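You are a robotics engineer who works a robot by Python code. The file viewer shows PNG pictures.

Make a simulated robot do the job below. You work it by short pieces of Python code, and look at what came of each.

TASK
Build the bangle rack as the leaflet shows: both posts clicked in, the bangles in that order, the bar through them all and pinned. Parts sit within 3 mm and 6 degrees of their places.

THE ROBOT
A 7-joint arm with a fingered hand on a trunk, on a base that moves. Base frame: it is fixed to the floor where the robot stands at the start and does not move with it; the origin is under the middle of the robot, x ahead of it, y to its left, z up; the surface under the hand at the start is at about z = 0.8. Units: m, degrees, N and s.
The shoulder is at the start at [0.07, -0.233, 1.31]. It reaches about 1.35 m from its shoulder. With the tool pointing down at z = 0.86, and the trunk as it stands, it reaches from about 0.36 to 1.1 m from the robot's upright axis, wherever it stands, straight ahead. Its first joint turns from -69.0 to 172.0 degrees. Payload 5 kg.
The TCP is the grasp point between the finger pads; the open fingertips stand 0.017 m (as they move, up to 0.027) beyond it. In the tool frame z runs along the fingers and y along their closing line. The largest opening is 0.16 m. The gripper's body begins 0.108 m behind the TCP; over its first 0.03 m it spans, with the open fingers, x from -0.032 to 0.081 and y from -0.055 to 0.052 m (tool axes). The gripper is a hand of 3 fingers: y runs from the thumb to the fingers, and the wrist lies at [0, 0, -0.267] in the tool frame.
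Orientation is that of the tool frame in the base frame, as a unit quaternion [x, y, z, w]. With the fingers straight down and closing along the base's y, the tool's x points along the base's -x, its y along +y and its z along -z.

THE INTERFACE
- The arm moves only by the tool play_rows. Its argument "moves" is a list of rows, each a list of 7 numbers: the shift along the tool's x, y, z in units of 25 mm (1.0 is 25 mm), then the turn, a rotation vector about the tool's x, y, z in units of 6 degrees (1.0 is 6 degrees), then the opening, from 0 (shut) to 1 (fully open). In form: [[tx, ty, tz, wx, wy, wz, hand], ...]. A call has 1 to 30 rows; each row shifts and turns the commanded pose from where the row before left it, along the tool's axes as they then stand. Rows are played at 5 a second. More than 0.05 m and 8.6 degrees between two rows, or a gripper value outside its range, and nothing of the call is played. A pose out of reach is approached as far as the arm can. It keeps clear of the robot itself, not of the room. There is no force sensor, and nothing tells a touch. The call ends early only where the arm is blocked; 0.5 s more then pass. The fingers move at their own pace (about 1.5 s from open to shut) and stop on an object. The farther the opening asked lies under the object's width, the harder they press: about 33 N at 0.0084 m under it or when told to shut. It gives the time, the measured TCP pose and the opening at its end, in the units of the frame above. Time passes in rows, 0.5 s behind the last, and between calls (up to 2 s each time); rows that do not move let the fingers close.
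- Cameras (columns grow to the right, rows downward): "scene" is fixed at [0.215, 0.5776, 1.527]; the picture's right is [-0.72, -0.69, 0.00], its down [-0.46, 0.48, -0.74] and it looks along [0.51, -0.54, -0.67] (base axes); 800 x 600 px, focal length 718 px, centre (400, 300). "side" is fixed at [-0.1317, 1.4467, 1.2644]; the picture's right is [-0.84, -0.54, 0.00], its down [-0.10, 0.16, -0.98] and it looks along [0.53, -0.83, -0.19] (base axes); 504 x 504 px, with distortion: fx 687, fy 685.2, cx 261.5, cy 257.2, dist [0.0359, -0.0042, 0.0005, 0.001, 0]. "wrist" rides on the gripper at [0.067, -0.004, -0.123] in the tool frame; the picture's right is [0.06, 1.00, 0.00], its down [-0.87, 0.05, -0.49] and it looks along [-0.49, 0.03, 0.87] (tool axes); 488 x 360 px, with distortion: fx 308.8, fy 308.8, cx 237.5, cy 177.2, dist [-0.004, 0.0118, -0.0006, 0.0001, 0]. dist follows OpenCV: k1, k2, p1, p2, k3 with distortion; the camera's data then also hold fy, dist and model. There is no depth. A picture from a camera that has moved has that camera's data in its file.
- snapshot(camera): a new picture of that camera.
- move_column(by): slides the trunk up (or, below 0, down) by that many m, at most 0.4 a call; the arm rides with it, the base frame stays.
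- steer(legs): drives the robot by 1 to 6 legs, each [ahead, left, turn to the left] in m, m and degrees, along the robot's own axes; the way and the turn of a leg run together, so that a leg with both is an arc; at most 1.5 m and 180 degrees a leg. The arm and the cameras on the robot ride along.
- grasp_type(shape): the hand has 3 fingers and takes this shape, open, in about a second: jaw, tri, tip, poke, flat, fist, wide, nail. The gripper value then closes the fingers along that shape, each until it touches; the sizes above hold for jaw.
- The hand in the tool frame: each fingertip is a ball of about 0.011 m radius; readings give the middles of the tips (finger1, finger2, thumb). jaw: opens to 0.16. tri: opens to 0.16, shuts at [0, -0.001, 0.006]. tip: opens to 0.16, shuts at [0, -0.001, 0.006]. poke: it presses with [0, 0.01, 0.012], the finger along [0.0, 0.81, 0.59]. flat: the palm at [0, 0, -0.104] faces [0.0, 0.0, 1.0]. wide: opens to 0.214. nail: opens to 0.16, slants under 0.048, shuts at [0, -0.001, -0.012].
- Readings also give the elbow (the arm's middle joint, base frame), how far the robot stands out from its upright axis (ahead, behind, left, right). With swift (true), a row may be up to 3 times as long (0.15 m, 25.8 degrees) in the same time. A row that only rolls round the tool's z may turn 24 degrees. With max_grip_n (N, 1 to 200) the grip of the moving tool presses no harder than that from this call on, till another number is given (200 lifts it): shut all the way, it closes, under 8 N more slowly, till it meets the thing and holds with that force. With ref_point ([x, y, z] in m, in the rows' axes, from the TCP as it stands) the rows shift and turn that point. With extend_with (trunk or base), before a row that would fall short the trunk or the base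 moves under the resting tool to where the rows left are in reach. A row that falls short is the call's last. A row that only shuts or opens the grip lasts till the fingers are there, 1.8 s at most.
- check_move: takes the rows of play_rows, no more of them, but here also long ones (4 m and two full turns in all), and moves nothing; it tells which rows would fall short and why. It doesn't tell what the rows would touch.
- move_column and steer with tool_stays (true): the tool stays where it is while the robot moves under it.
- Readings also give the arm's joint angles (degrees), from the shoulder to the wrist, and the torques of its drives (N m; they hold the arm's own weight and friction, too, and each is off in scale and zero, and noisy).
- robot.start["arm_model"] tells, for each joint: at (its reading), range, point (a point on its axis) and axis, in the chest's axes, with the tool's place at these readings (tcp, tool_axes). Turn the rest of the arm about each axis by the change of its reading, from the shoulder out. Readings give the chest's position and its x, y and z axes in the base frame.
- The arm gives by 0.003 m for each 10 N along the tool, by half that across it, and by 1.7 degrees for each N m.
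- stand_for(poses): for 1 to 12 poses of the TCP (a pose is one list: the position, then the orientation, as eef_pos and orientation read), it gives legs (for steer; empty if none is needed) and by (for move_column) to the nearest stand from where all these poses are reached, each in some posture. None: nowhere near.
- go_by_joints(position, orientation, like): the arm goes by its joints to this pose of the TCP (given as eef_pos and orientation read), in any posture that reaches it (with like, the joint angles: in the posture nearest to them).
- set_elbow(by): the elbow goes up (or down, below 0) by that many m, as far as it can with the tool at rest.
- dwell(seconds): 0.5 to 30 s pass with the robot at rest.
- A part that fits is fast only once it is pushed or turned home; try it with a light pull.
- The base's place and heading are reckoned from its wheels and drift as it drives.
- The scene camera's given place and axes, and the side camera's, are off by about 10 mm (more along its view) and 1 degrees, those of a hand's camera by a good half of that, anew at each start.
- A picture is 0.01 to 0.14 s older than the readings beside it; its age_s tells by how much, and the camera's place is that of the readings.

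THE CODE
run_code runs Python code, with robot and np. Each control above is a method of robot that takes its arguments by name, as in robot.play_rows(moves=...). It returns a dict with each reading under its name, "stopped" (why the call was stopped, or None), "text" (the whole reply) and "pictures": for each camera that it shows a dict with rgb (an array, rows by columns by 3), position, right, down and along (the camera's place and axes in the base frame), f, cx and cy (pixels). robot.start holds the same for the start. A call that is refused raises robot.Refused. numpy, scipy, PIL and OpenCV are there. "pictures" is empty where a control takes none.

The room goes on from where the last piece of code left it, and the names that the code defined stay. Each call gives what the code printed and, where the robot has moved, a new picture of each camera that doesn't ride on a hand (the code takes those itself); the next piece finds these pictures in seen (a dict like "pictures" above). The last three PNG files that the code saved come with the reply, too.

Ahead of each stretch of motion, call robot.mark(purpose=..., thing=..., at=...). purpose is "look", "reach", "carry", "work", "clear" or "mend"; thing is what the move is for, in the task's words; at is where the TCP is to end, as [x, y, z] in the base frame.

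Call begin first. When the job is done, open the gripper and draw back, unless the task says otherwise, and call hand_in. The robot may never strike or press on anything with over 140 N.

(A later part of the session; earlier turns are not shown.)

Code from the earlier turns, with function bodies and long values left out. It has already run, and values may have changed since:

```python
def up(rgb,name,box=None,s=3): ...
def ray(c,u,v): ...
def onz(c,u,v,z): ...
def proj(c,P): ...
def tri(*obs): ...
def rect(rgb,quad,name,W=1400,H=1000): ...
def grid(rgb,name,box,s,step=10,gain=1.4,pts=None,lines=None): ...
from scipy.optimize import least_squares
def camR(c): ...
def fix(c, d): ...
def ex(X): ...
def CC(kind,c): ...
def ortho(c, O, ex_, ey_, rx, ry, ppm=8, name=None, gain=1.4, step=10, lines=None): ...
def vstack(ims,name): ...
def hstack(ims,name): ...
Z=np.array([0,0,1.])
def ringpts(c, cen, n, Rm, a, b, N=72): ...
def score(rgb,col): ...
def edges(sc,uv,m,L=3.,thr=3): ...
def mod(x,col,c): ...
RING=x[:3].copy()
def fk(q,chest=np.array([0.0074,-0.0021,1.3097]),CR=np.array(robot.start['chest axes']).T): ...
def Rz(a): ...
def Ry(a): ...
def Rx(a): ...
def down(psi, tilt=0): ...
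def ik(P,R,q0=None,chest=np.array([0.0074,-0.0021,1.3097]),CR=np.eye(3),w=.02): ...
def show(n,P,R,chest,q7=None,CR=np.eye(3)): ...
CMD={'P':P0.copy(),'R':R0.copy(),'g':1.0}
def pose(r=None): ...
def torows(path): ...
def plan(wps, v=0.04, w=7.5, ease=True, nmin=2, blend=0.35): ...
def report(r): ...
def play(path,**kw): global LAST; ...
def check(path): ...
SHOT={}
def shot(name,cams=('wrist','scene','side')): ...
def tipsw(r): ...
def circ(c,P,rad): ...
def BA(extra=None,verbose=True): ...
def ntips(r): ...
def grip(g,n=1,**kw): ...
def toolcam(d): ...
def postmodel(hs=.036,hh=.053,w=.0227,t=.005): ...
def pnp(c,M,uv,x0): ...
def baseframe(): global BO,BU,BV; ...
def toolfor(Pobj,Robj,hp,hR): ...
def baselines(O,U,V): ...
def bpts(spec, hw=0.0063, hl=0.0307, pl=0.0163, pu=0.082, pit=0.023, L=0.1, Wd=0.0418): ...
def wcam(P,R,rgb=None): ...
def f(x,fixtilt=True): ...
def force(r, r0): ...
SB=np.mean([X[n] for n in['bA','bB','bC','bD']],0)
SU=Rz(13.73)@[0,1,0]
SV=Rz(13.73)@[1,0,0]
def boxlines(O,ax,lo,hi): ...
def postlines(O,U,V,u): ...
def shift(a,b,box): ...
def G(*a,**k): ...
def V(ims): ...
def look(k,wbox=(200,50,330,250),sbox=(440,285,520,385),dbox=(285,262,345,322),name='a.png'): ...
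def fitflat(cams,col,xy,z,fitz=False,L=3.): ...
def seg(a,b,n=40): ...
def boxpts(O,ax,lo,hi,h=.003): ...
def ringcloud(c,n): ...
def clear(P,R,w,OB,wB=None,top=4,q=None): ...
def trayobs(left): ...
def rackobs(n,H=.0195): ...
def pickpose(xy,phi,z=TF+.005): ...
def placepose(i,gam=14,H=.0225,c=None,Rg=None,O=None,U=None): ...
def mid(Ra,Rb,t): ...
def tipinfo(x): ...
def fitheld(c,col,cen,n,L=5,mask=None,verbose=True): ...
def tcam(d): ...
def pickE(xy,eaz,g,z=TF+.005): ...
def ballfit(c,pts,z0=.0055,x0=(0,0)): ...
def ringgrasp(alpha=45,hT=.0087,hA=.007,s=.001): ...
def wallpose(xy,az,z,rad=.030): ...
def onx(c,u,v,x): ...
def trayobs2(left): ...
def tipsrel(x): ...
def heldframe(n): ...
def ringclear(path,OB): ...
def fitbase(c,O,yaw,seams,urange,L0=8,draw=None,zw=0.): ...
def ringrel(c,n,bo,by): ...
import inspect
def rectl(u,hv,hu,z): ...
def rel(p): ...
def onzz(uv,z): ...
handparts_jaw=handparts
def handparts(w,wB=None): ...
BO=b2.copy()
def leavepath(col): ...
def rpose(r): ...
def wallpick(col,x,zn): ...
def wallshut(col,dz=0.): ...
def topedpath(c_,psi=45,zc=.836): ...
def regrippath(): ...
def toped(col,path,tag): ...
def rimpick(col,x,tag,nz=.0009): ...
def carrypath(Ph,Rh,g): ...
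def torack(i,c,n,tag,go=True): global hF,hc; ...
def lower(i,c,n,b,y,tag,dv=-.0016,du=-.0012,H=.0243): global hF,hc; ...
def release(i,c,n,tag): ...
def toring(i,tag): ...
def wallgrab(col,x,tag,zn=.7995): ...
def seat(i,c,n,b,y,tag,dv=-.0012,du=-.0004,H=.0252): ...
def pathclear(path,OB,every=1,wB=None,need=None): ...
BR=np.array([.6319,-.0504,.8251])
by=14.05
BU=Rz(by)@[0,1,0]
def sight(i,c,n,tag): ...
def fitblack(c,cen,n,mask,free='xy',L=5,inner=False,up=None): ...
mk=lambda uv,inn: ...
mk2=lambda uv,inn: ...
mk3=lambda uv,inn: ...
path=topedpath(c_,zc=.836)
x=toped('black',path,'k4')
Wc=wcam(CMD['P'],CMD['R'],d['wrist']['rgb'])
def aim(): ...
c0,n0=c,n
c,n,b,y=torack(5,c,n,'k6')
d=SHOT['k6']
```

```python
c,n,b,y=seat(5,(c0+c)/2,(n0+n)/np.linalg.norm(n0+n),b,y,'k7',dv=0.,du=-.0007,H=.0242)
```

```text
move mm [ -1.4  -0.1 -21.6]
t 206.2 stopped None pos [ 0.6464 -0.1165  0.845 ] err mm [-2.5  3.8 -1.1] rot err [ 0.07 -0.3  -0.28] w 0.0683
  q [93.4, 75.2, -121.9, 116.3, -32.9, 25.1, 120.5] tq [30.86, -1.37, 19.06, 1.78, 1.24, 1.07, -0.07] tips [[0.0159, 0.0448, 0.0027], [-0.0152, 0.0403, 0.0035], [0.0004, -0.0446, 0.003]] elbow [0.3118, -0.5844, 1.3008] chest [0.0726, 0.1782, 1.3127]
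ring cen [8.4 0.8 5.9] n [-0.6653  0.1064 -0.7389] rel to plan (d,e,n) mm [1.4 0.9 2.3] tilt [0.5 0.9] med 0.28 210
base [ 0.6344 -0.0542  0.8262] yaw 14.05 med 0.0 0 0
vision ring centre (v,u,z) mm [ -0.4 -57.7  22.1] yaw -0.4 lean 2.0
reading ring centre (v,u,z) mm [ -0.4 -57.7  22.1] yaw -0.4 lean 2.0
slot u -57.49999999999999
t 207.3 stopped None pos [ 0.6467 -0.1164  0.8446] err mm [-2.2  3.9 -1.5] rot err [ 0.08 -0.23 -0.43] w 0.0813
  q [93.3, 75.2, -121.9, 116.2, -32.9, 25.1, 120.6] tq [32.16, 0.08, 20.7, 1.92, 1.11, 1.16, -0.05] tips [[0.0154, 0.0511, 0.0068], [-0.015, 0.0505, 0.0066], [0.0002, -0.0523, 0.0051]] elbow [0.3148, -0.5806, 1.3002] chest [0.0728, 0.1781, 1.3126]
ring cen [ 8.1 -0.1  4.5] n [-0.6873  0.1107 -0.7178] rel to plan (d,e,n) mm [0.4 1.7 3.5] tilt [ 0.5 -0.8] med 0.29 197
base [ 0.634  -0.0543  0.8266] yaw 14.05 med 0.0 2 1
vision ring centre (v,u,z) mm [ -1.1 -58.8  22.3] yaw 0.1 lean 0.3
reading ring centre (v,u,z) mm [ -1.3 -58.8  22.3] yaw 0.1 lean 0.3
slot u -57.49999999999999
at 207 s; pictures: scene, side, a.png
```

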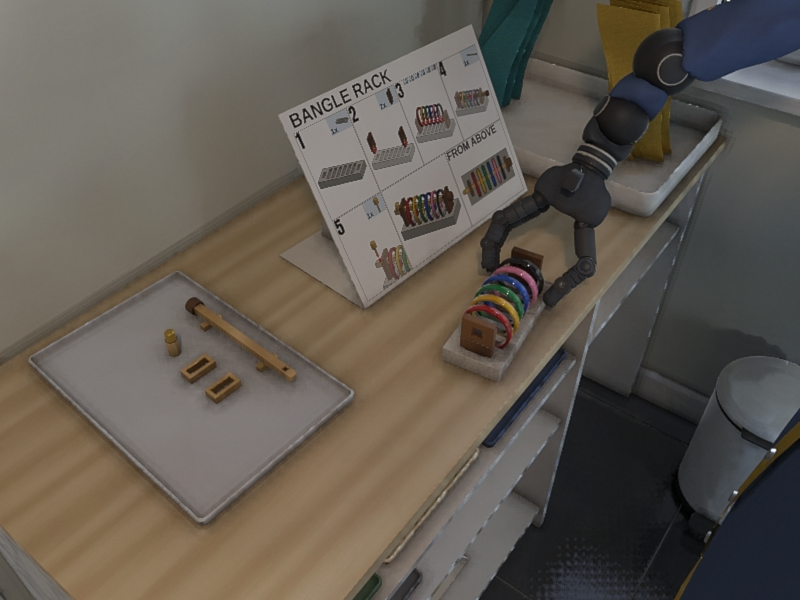

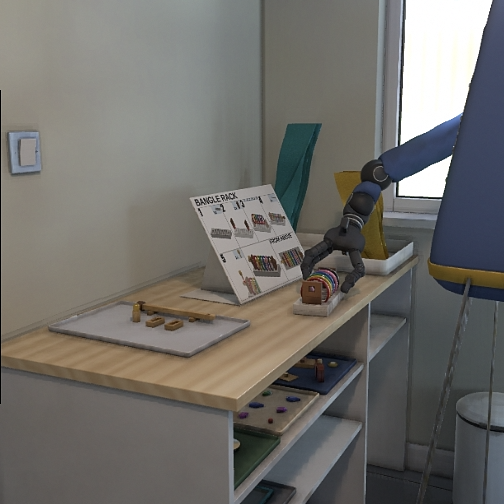

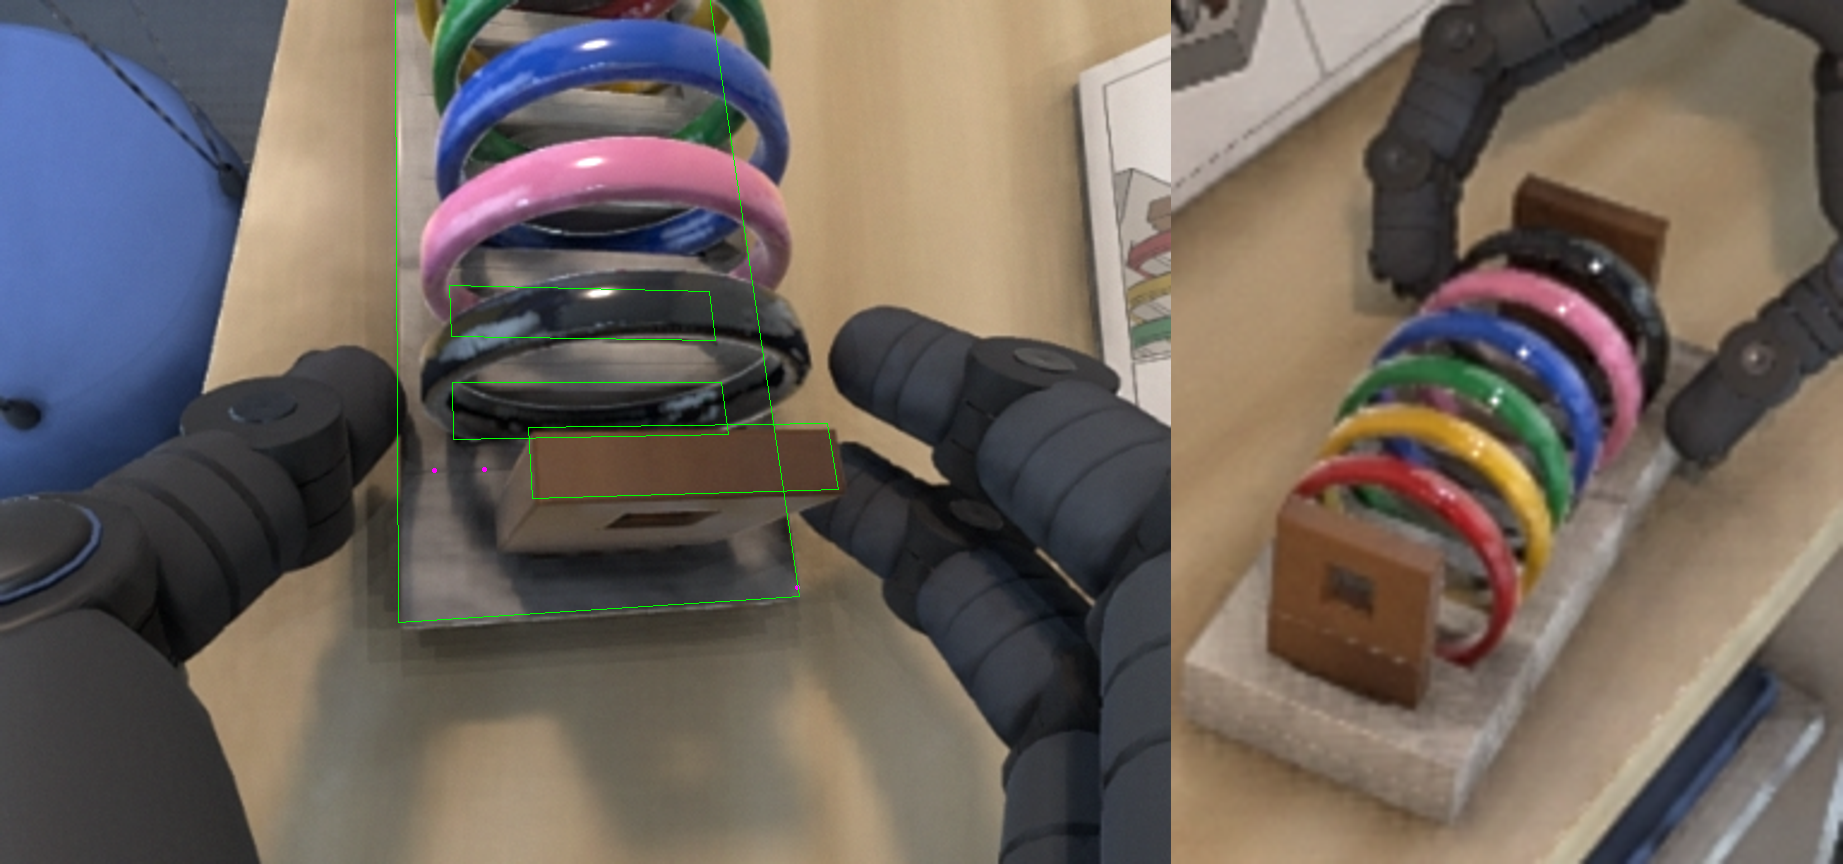

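```python
def RW(k):
    d=SHOT[k];return wcam(*rpose(d['r']),d['wrist']['rgb'])
hstack([G(SHOT['p1']['wrist']['rgb'],(100,0,250,110),6,gain=2),G(SHOT['p2a']['wrist']['rgb'],(60,0,250,130),5,gain=2)],'a.png')
hstack([G(SHOT['k4']['wrist']['rgb'],(0,70,110,190),7,gain=2.5),G(SHOT['g1']['wrist']['rgb'],(80,250,200,345),8,gain=2.2)],'b.png')
hstack([G(SHOT['y2']['wrist']['rgb'],(160,240,270,360),7,gain=2),G(SHOT['b1']['wrist']['rgb'],(0,115,80,215),8,gain=1.6)],'c.png')
```

```text
at 207 s; pictures: a.png, b.png, c.png
```

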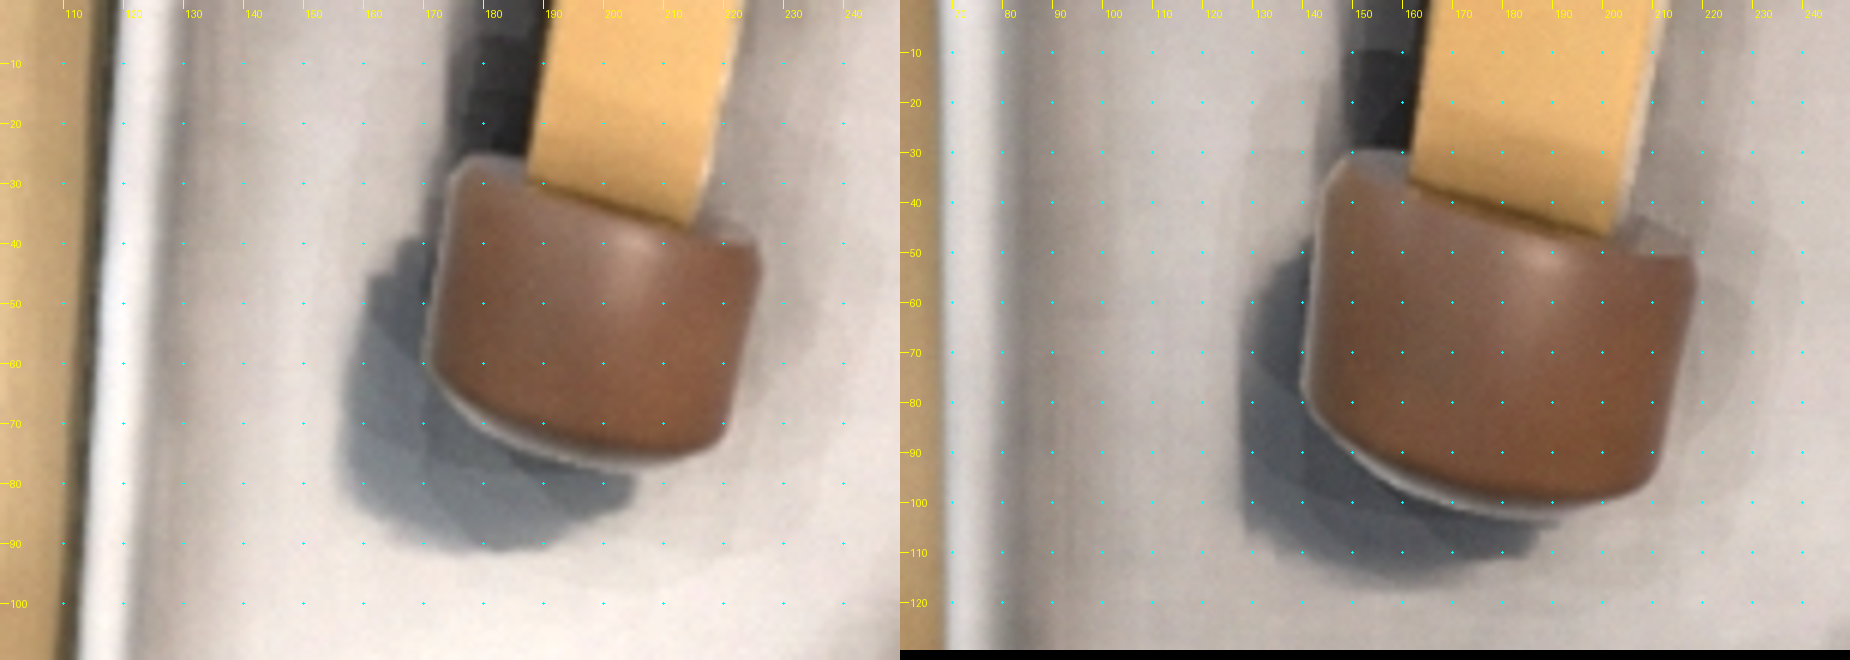

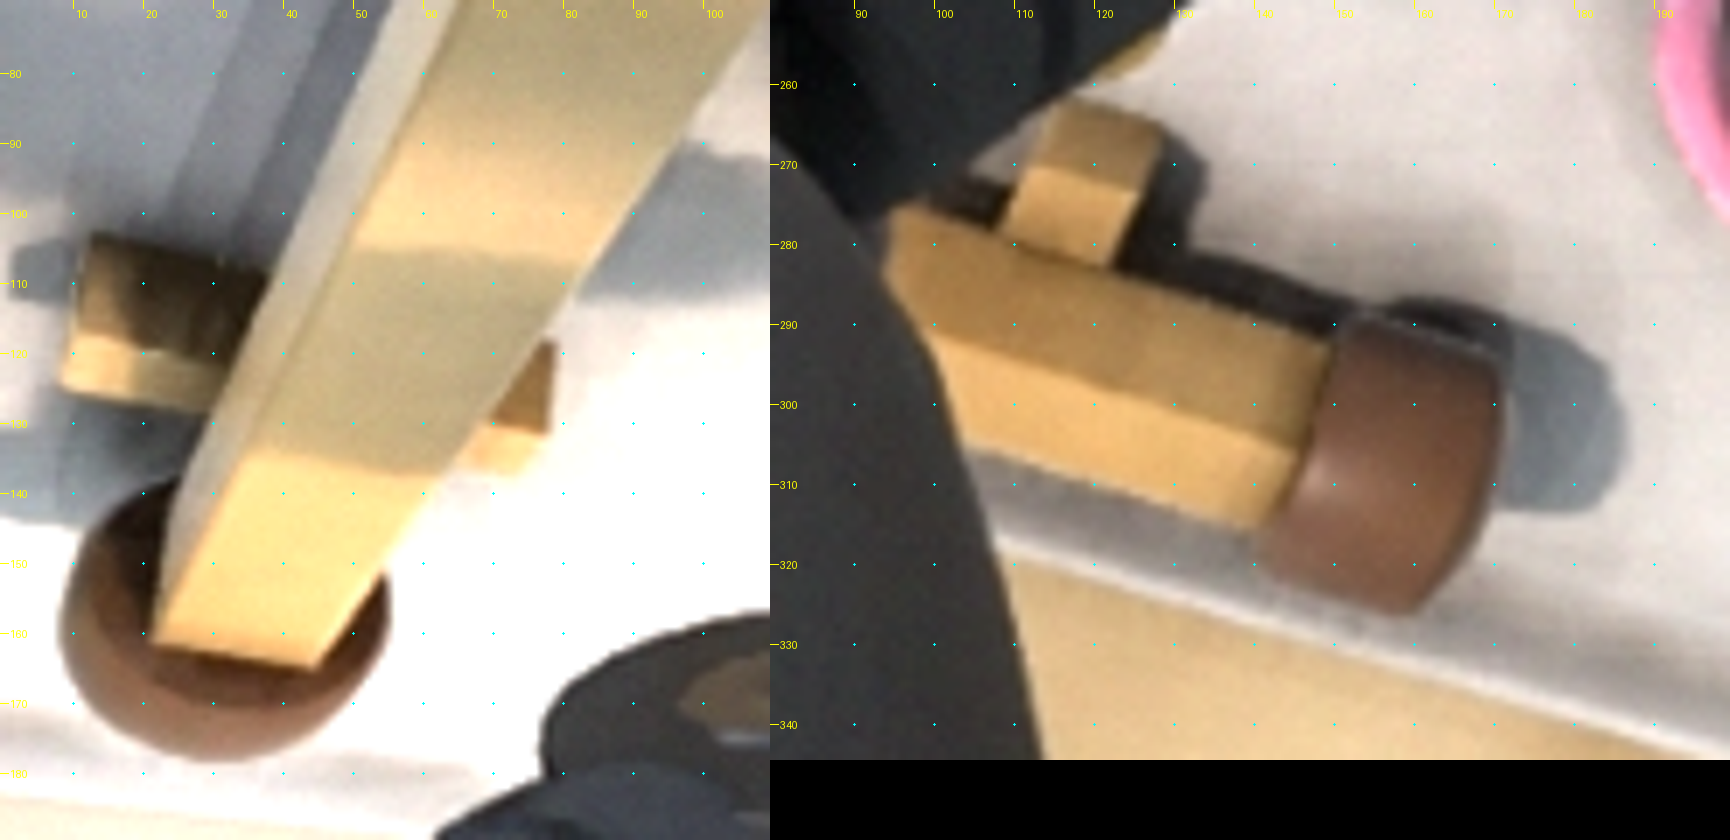

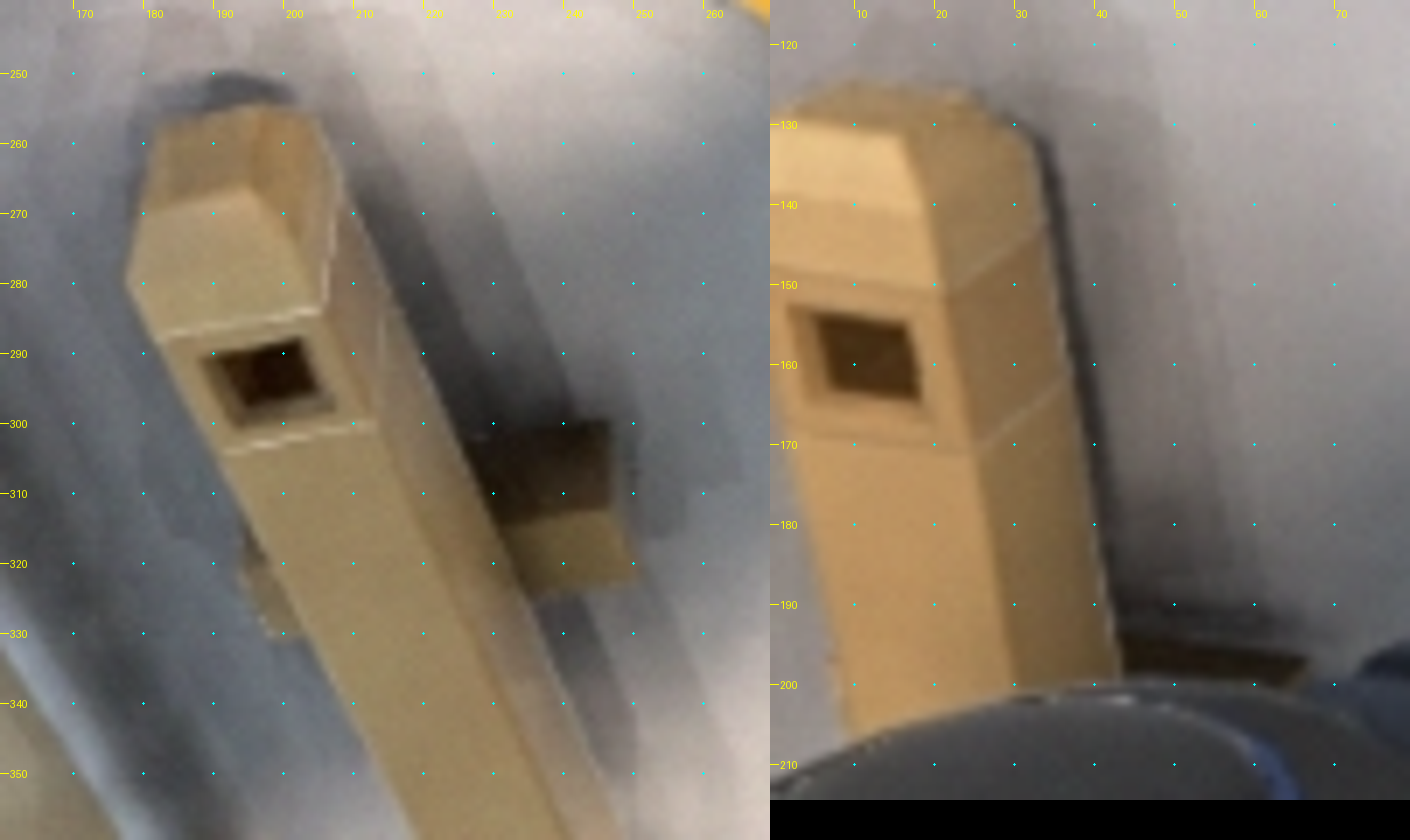

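```python
names=['ox','oy','oz','az','w','L','tl','tw','s1','s2','hw','hd','sa','sb','sw','fl']
x0=np.array([.957,.236,.8165,182.6,.006,.204,.007,.0035,.192,.180,.003,.001,.028,.037,.016,-.0135])
def BP(p):
    w,L,tl,tw,s1,s2,hw,hd,sa,sb,sw,fl=p[4:16];h=(s1+s2)/2
    return {'y2':[((L,tw,tw),(180.3,269.3)),((L,-tw,tw),(195,266.3)),((L,tw,-tw),(182.3,257.7)),((L,-tw,-tw),(195.5,254.7)),((L-tl,w,w),(177.5,280)),((L-tl,-w,w),(201.7,276.3)),((s1,w,w),(182,288.3)),((s1,-w,w),(205.7,283.8)),((s2,w,w),(190.8,304.3)),((s2,-w,w),(213,300.3)),((h+hw,hw,w-hd),(190.2,290.5)),((h+hw,-hw,w-hd),(202.5,287.8)),((h-hw,-hw,w-hd),(205.3,297)),((h-hw,hw,w-hd),(194,300.3))],
    'b1':[((L,-tw,tw),(15.3,131.2)),((L-tl,-w,w),(19.3,141.3)),((s1,-w,w),(21.3,151)),((s2,-w,w),(25,171)),((s1,-w,-w),(33.7,142.7)),((s2,-w,-w),(37.3,161.7)),((L-tl,-w,-w),(32,132.5)),((h+hw,hw,w-hd),(5,153.5)),((h+hw,-hw,w-hd),(16.3,154.8)),((h-hw,-hw,w-hd),(18.3,164.8)),((h-hw,hw,w-hd),(6.8,163.7))],
    'k4':[((0,w,w),(21.3,161.2)),((0,-w,w),(44.7,164.7)),((sb,sw,-w),(9.7,117.3)),((sa,sw,-w),(8,125)),((sb,sw,fl),(12.5,102.8)),((sb,-sw,-w),(78,131.5)),((sb,-sw,fl),(78.7,118.3)),((sa,-sw,-w),(73.5,137.8))],
    'g1':[((0,-w,w),(145.5,306)),((0,w,w),(140,316)),((0,-w,-w),(149.5,292.7)),((sb,-sw,-w),(111.7,269.7)),((sa,-sw,-w),(125.7,273.5)),((sb,-sw,fl),(115.7,261.5)),((sa,-sw,fl),(129,265.3))]}
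KS=['y2','b1','k4','g1'];CW={k:RW(k) for k in KS}
def res(p):
    o=[];D=BP(p)
    for j,k in enumerate(KS):
        M=np.array([m for m,_ in D[k]]);uv=np.array([u for _,u in D[k]])
        o.append((proj(CW[k],M@Rz(p[3]).T+p[:3]+p[16+3*j:19+3*j])-uv).ravel()/.5)
    return np.r_[np.concatenate(o),p[16:]/.0006]
s=least_squares(res,np.r_[x0,np.zeros(12)],x_scale=np.r_[[1e-3]*3,1,[1e-3]*24],loss='soft_l1');bp=s.x
print({n_:round(v*(1 if n_=='az' else 1e3),2) for n_,v in zip(names,bp)});print((bp[16:]*1e3).round(1),np.abs(s.fun[:-12]).mean()*.5)
BAR0=bp[:3].copy();BARF=Rz(bp[3])
def barlines(c,O,F,Rh=.011,Lh=.014):
    w,L,tl,tw,s1,s2,hw=bp[4:11];h=(s1+s2)/2;out=[]
    for sb_ in(1,-1):
        for sz in(1,-1): out.append(np.array([[a_,sb_*w,sz*w] for a_ in np.linspace(0,L-tl,12)]+[[L,sb_*tw,sz*tw]]))
    out.append(np.array([[L,tw,tw],[L,-tw,tw],[L,-tw,-tw],[L,tw,-tw],[L,tw,tw]]));out.append(np.array([[h+hw,hw,w],[h+hw,-hw,w],[h-hw,-hw,w],[h-hw,hw,w],[h+hw,hw,w]]))
    t=np.linspace(0,2*np.pi,33)
    for a_ in(0,-Lh): out.append(np.c_[np.full(33,a_),Rh*np.cos(t),Rh*np.sin(t)])
    res=[]
    for M in out:
        Pw=M@F.T+O;k=(Pw-c['position'])@c['along']>.02
        if k.sum()>1: res.append(proj(c,Pw[k]))
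    return res
hstack([G(SHOT[k]['wrist']['rgb'],bx,sc,gain=2,lines=barlines(RW(k),BAR0,BARF)) for k,bx,sc in(('p1',(150,0,250,100),5),('p2a',(120,0,240,120),4.2),('k4',(0,110,70,190),6.2),('g1',(120,275,180,335),8))],'a.png')
for k,uv in(('p1',(124,30)),('p1',(119.5,100)),('p1',(121,30)),('g1',(112,316.5)),('g1',(160,331))):
    for z in(.809,.811): print(k,z,((onz(RW(k),*uv,z)-BAR0)@BARF*1e3).round(1),end=' | ')
    print()
```

```text
{'ox': np.float64(957.17), 'oy': np.float64(239.12), 'oz': np.float64(818.87), 'az': np.float64(183.21), 'w': np.float64(5.89), 'L': np.float64(199.83), 'tl': np.float64(4.18), 'tw': np.float64(3.55), 's1': np.float64(189.94), 's2': np.float64(177.99), 'hw': np.float64(2.98), 'hd': np.float64(0.36), 'sa': np.float64(21.33), 'sb': np.float64(31.2), 'sw': np.float64(15.67), 'fl': np.float64(-14.33)}
[ 0.4 -1.   0.4 -0.4  1.1 -1.3 -0.1  0.1 -0.1  0.1 -0.2  0.4] 0.28492515889627096
p1 0.809 [-11.5  38.   -9.9] | p1 0.811 [-11.2  37.4  -7.9] | 
p1 0.809 [-45.8  37.7  -9.9] | p1 0.811 [-45.1  37.   -7.9] | 
p1 0.809 [-11.9  39.4  -9.9] | p1 0.811 [-11.6  38.7  -7.9] | 
g1 0.809 [16.9 40.5 -9.9] | g1 0.811 [17.  37.5 -7.9] | 
g1 0.809 [-23.9  41.   -9.9] | g1 0.811 [-23.3  37.9  -7.9] |
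at 207 s; pictures: a.png
```

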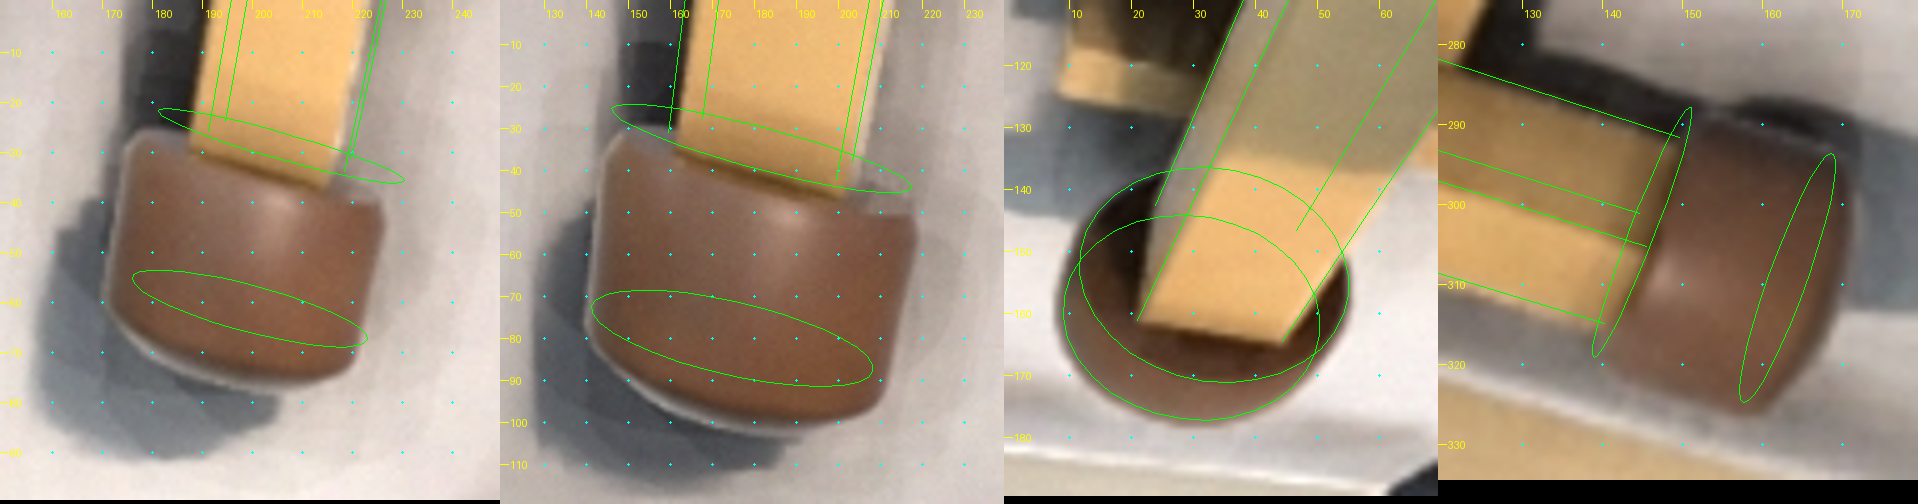

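```python
d=SHOT['p1'];Sc=CC('scene',d['scene']);Sd=CC('side',d['side'])
hstack([G(d['scene']['rgb'],(500,20,760,260),3.6,step=20,gain=1.6),G(d['side']['rgb'],(280,150,430,300),5.8,step=10,gain=1.6)],'a.png')
print(SB,SU,SV,BR)
for uv in[(648,214),(529,172),(722,128),(600,200)]: print(uv,onz(Sc,*uv,.80).round(3),onz(Sc,*uv,.84).round(3))
print(proj(Sc,BR+BU*-.315+Z*.036),proj(Sd,BR+BU*-.315+Z*.036))
```

```text
[ 0.6314 -0.0513  0.8244] [-0.2373  0.9714  0.    ] [0.9714 0.2373 0.    ] [ 0.6319 -0.0504  0.8251]
(648, 214) [ 0.616 -0.449  0.8  ] [ 0.594 -0.392  0.84 ]
(529, 172) [ 0.845 -0.417  0.8  ] [ 0.811 -0.362  0.84 ]
(722, 128) [ 0.659 -0.823  0.8  ] [ 0.635 -0.745  0.84 ]
(600, 200) [ 0.699 -0.429  0.8  ] [ 0.673 -0.373  0.84 ]
[[578.3385 185.2704]] [[343.4571 256.8622]]
at 207 s; pictures: a.png
```

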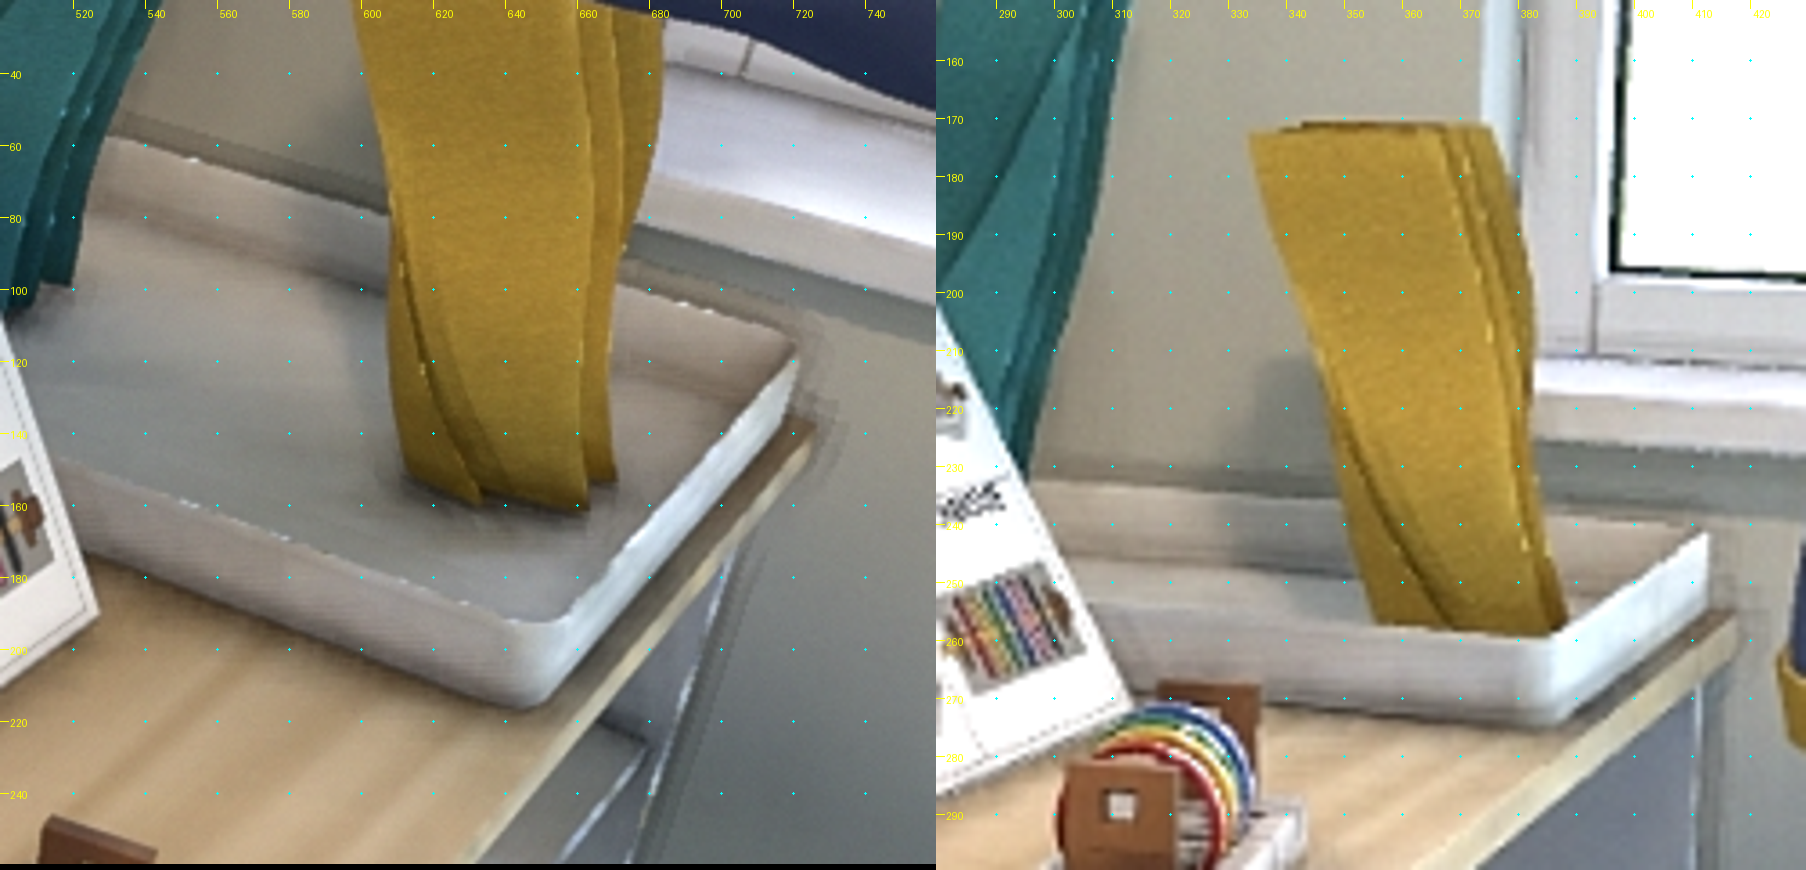

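```python
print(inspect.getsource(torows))
BAR0=bp[:3]+[.0005,0,0];LB=.2005;AH=.1845
ERR=np.array([-.0025,.0045,.002])      # reading minus command, near the tray's far end
def bargrasp(O,F,dz=.0005):
    R=down(np.degrees(np.arctan2(F[1,0],F[0,0]))-180)
    return O+F@[-.008,.0015,0]+Z*(.006+dz),R
Pb,Rb=bargrasp(BAR0,BARF);print(Pb)
Ri=down(by-90)
def ins(u): return BR+BU*u+Z*.0425
seq=[(CMD['P']+Z*.08,CMD['R'],1.),(np.array([.71,.13,.96]),mid(CMD['R'],Rb,.5),.5),(Pb+Z*.05,Rb,.2),(Pb,Rb,.2),(Pb+Z*.05,Rb,.2),(np.array([.76,.2,.94]),down(-35),.2),(np.array([.70,0,.95]),Ri,.2),(ins(-.315)+Z*.07,Ri,.2),(ins(-.315),Ri,.2),(ins(-.2),Ri,.2),(ins(-.115),Ri,.2),(ins(-.15),Ri,.2)]
print(robot.check_move(moves=torows(seq))['text'][:700])
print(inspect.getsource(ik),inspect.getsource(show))
print([ (j['range']) for j in robot.start['arm_model']['joints']] if 'joints' in robot.start['arm_model'] else robot.start['arm_model'])
```

```text
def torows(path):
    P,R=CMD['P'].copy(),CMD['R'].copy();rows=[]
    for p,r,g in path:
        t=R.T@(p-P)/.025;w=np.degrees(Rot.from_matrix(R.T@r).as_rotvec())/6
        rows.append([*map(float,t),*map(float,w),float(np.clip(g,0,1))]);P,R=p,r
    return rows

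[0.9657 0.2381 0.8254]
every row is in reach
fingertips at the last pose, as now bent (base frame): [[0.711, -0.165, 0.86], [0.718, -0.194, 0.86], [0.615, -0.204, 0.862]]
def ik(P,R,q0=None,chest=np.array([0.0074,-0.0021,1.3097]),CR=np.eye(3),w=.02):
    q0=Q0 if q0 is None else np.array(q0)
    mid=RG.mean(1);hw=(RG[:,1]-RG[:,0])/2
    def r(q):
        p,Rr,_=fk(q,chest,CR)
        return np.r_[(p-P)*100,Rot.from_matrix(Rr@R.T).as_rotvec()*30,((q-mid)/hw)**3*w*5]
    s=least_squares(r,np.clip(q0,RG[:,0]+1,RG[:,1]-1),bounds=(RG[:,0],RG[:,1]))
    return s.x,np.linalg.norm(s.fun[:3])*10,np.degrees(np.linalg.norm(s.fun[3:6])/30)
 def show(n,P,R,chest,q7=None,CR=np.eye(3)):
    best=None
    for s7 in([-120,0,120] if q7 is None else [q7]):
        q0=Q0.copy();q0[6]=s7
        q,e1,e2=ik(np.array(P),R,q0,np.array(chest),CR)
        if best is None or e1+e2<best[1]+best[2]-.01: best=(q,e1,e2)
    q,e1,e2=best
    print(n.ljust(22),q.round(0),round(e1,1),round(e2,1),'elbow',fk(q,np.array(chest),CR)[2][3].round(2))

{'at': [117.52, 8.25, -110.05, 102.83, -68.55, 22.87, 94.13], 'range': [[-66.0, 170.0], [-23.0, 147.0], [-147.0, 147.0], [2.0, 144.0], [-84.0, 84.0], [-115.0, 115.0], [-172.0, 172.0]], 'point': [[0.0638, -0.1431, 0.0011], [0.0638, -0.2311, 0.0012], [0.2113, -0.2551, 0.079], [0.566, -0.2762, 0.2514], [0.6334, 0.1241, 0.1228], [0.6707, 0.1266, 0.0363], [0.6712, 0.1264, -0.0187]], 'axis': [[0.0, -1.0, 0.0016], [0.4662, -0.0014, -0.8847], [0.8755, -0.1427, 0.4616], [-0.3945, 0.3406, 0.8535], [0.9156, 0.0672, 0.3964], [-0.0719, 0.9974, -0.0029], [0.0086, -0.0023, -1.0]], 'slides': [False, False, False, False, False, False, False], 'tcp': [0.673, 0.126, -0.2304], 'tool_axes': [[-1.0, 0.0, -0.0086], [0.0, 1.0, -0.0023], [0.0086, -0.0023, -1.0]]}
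at 207 s; pictures: scene, side
```

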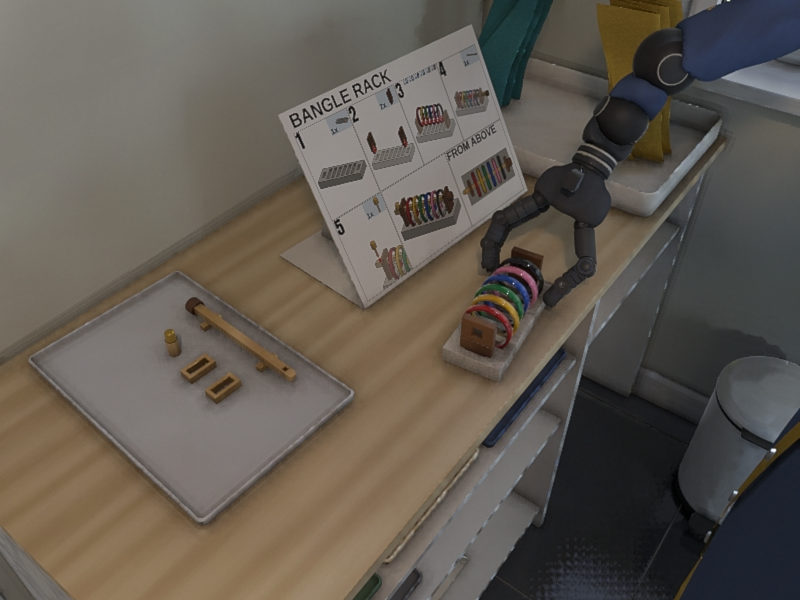

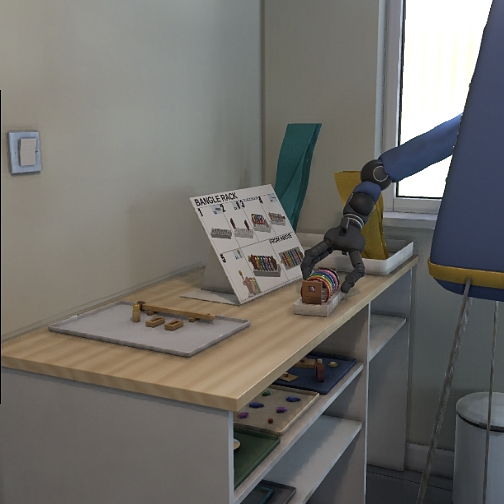

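```python
handparts_nail=handparts;handparts=handparts_jaw
P0,R0=CMD['P'].copy(),CMD['R'].copy()
p1=plan([(P0+Z*.022-R0[:,2]*.008,R0,.09/.16),(P0+Z*.07,mid(R0,Rb,.03),.11/.16),(P0+[.005,.04,.10],mid(R0,Rb,.12),.14/.16)],v=.03)
OB={**rackobs(6,.022),**trayobs2([])};pathclear(p1,OB)
WB=.026/.16;Ph=Pb-ERR+Z*.035
def tobar(): return plan([(np.array([.72,.14,.955]),mid(R0,Rb,.6),.07/.16),(Ph+[-.06,0,.06],mid(R0,Rb,.97),WB),(Ph+Z*.025,Rb,WB),(Ph,Rb,WB)],v=.04)
save=dict(CMD);CMD.update(P=p1[-1][0],R=p1[-1][1],g=1.);p2=tobar();CMD.update(save);pathclear(p2,OB);print(min(clear(p,R,g*.16,{'l':OB['leaf']})[0] for p,R,g in p2),len(p1),len(p2))
robot.mark(purpose='clear',thing='black bangle',at=p1[-1][0].tolist())
r=play(p1,max_grip_n=30);assert not r['stopped']
robot.mark(purpose='reach',thing='bar',at=Ph.tolist())
r=robot.grasp_type(shape='jaw');CMD['g']=1.;print(r['text'][:200])
shot('Q0')
r=play(tobar(),max_grip_n=30)
d=shot('Q1');W_=RW('Q1')
hstack([G(d['wrist']['rgb'],(0,0,488,360),2.4,step=0,lines=barlines(W_,BAR0,BARF,Lh=.016)),G(d['scene']['rgb'],(440,220,580,390),5,step=0)],'a.png')
```

```text
[(6.6, 'r5', 'Ttip', 0), (10.4, 'base', 'Ttip', 0), (16.5, 'r4', 'Ttip', 0), (19.3, 'postN', '2tip', 0), (34.9, 'r3', 'Tnail', 0), (55.2, 'r2', 'Tnail', 0)]
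[(18.9, 'bar', 'Ttip', 15), (32.1, 'rim', 'Tnail', 15), (33.4, 'r2', 'Tnail', 2), (34.7, 'pin', '1tip', 15), (34.9, 'r1', 'Tnail', 2), (35.2, 'r0', 'Tnail', 3)]
(69.1, 'l', 'Tpip') 7 16
t 209.3 stopped None pos [ 0.6509 -0.0758  0.9476] err mm [-3.   4.5  1.5] rot err [ 0.34 -0.22  0.13] w 0.1391
  q [105.5, 72.2, -120.2, 122.0, -43.2, 26.1, 121.7] tq [32.91, -7.92, 20.27, -0.24, 1.79, 1.05, 0.12] tips [[0.0146, 0.0801, 0.0059], [-0.0145, 0.0801, 0.0063], [0.0001, -0.0816, 0.0045]] elbow [0.3383, -0.5745, 1.3441] chest [0.0728, 0.1771, 1.307]
time: 210.2
eef_pos: [0.6511, -0.0756, 0.9476]
orientation: [0.517, 0.774, 0.286, -0.229]
gripper_width: 0.16
shape: jaw
fingertips: [[0.0157, 0.0909, 0.0059], [-0.0151, 0.0905, 0.0061], [0.0003, -0.0
t 213.9 stopped None pos [0.9668 0.2375 0.8603] err mm [-1.4  3.9  1.9] rot err [ 0.34  0.01 -0.11] w 0.0249
  q [102.9, 3.1, -128.0, 72.2, -57.1, 22.8, 68.5] tq [64.4, 4.92, 16.55, -8.69, -0.37, 0.1, 0.17] tips [[0.015, 0.024, 0.0067], [-0.0154, 0.0231, 0.0056], [-0.0009, -0.0253, 0.0055]] elbow [0.6911, -0.0493, 1.4125] chest [0.0767, 0.1816, 1.3103]
at 214 s; pictures: scene, side, a.png
```

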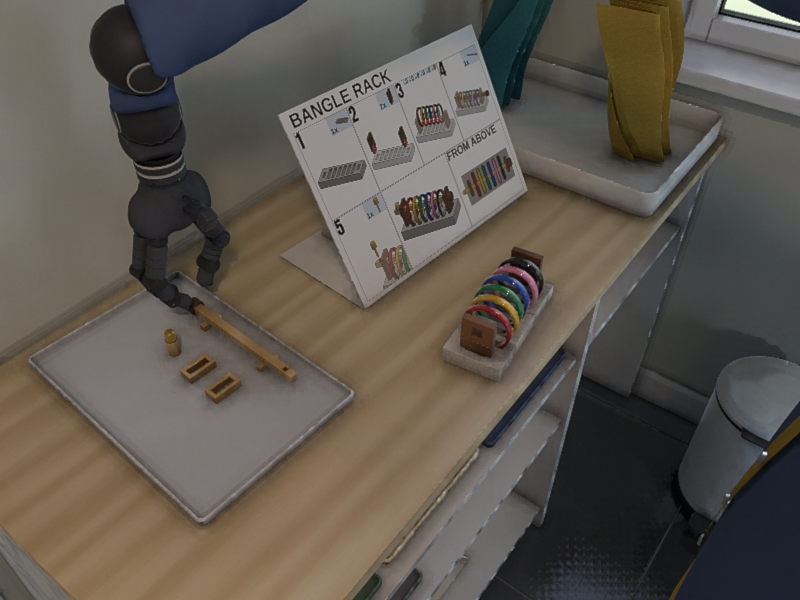

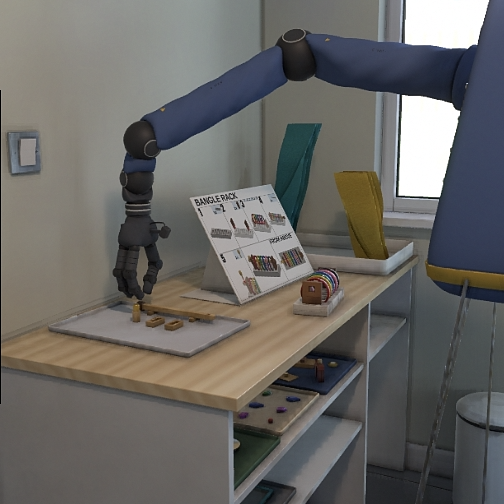

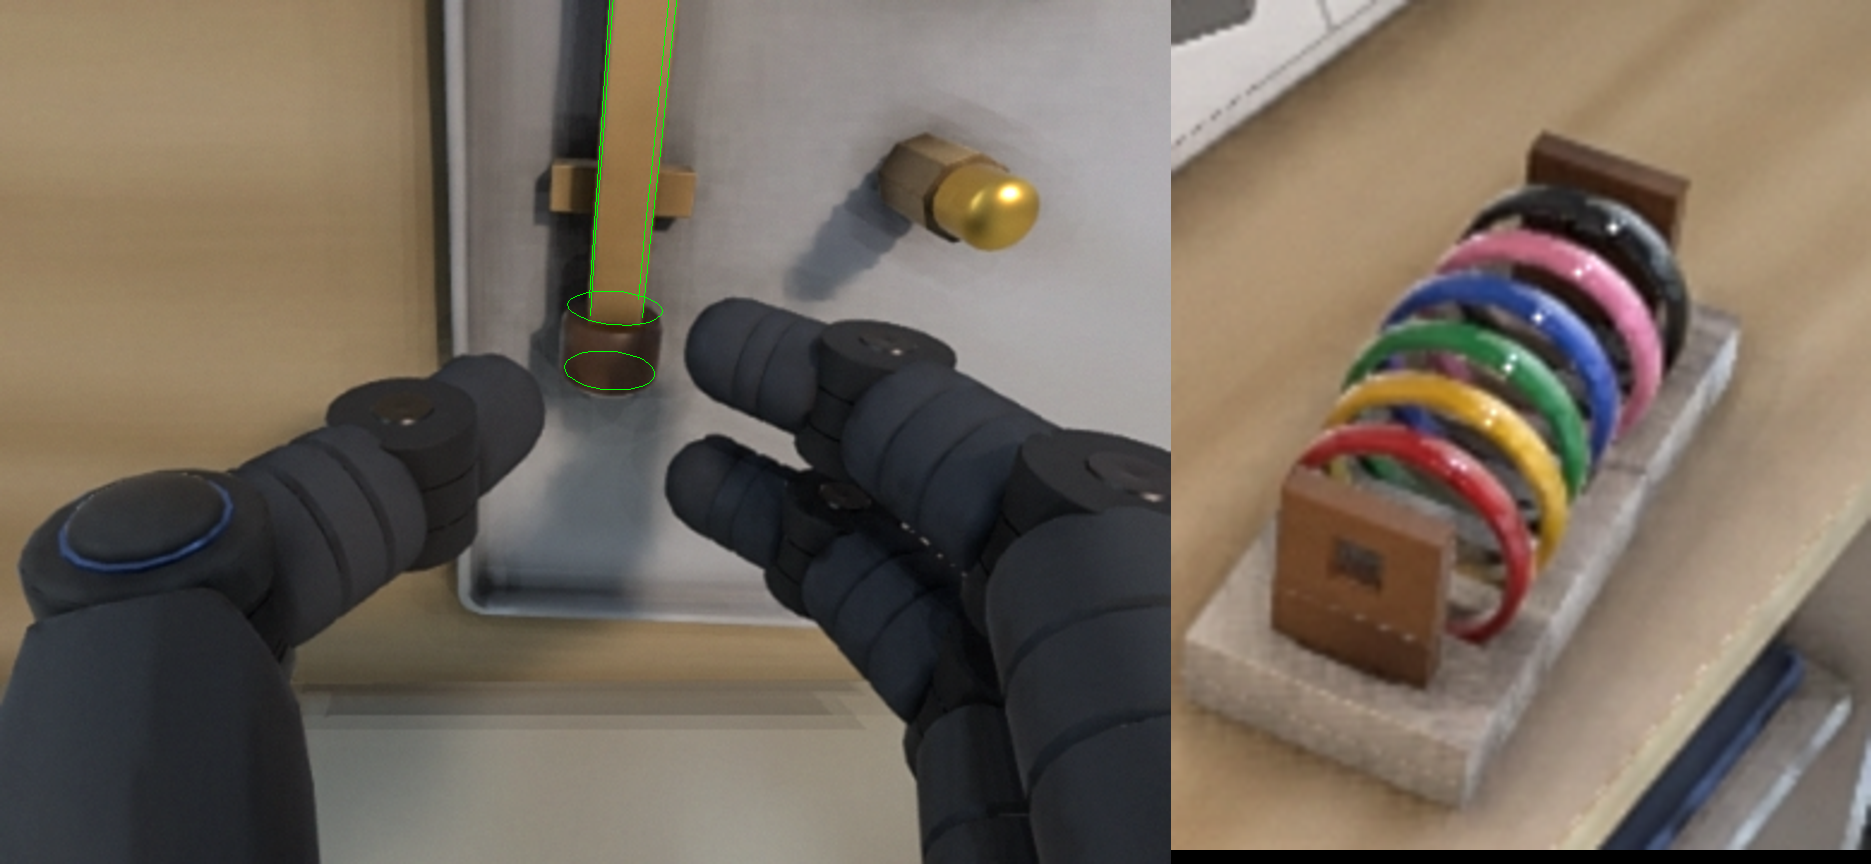

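```python
W_=RW('Q1');d=SHOT['Q1']
hstack([G(d['wrist']['rgb'],(220,55,300,175),8,gain=2.6),G(d['wrist']['rgb'],(220,55,300,175),8,gain=2.6,step=0,lines=barlines(W_,BAR0,BARF,Rh=.0115,Lh=.016))],'a.png')
G(d['wrist']['rgb'],(355,45,445,115),12,gain=1.8).save('b.png')
```

```text
at 214 s; pictures: a.png, b.png
```

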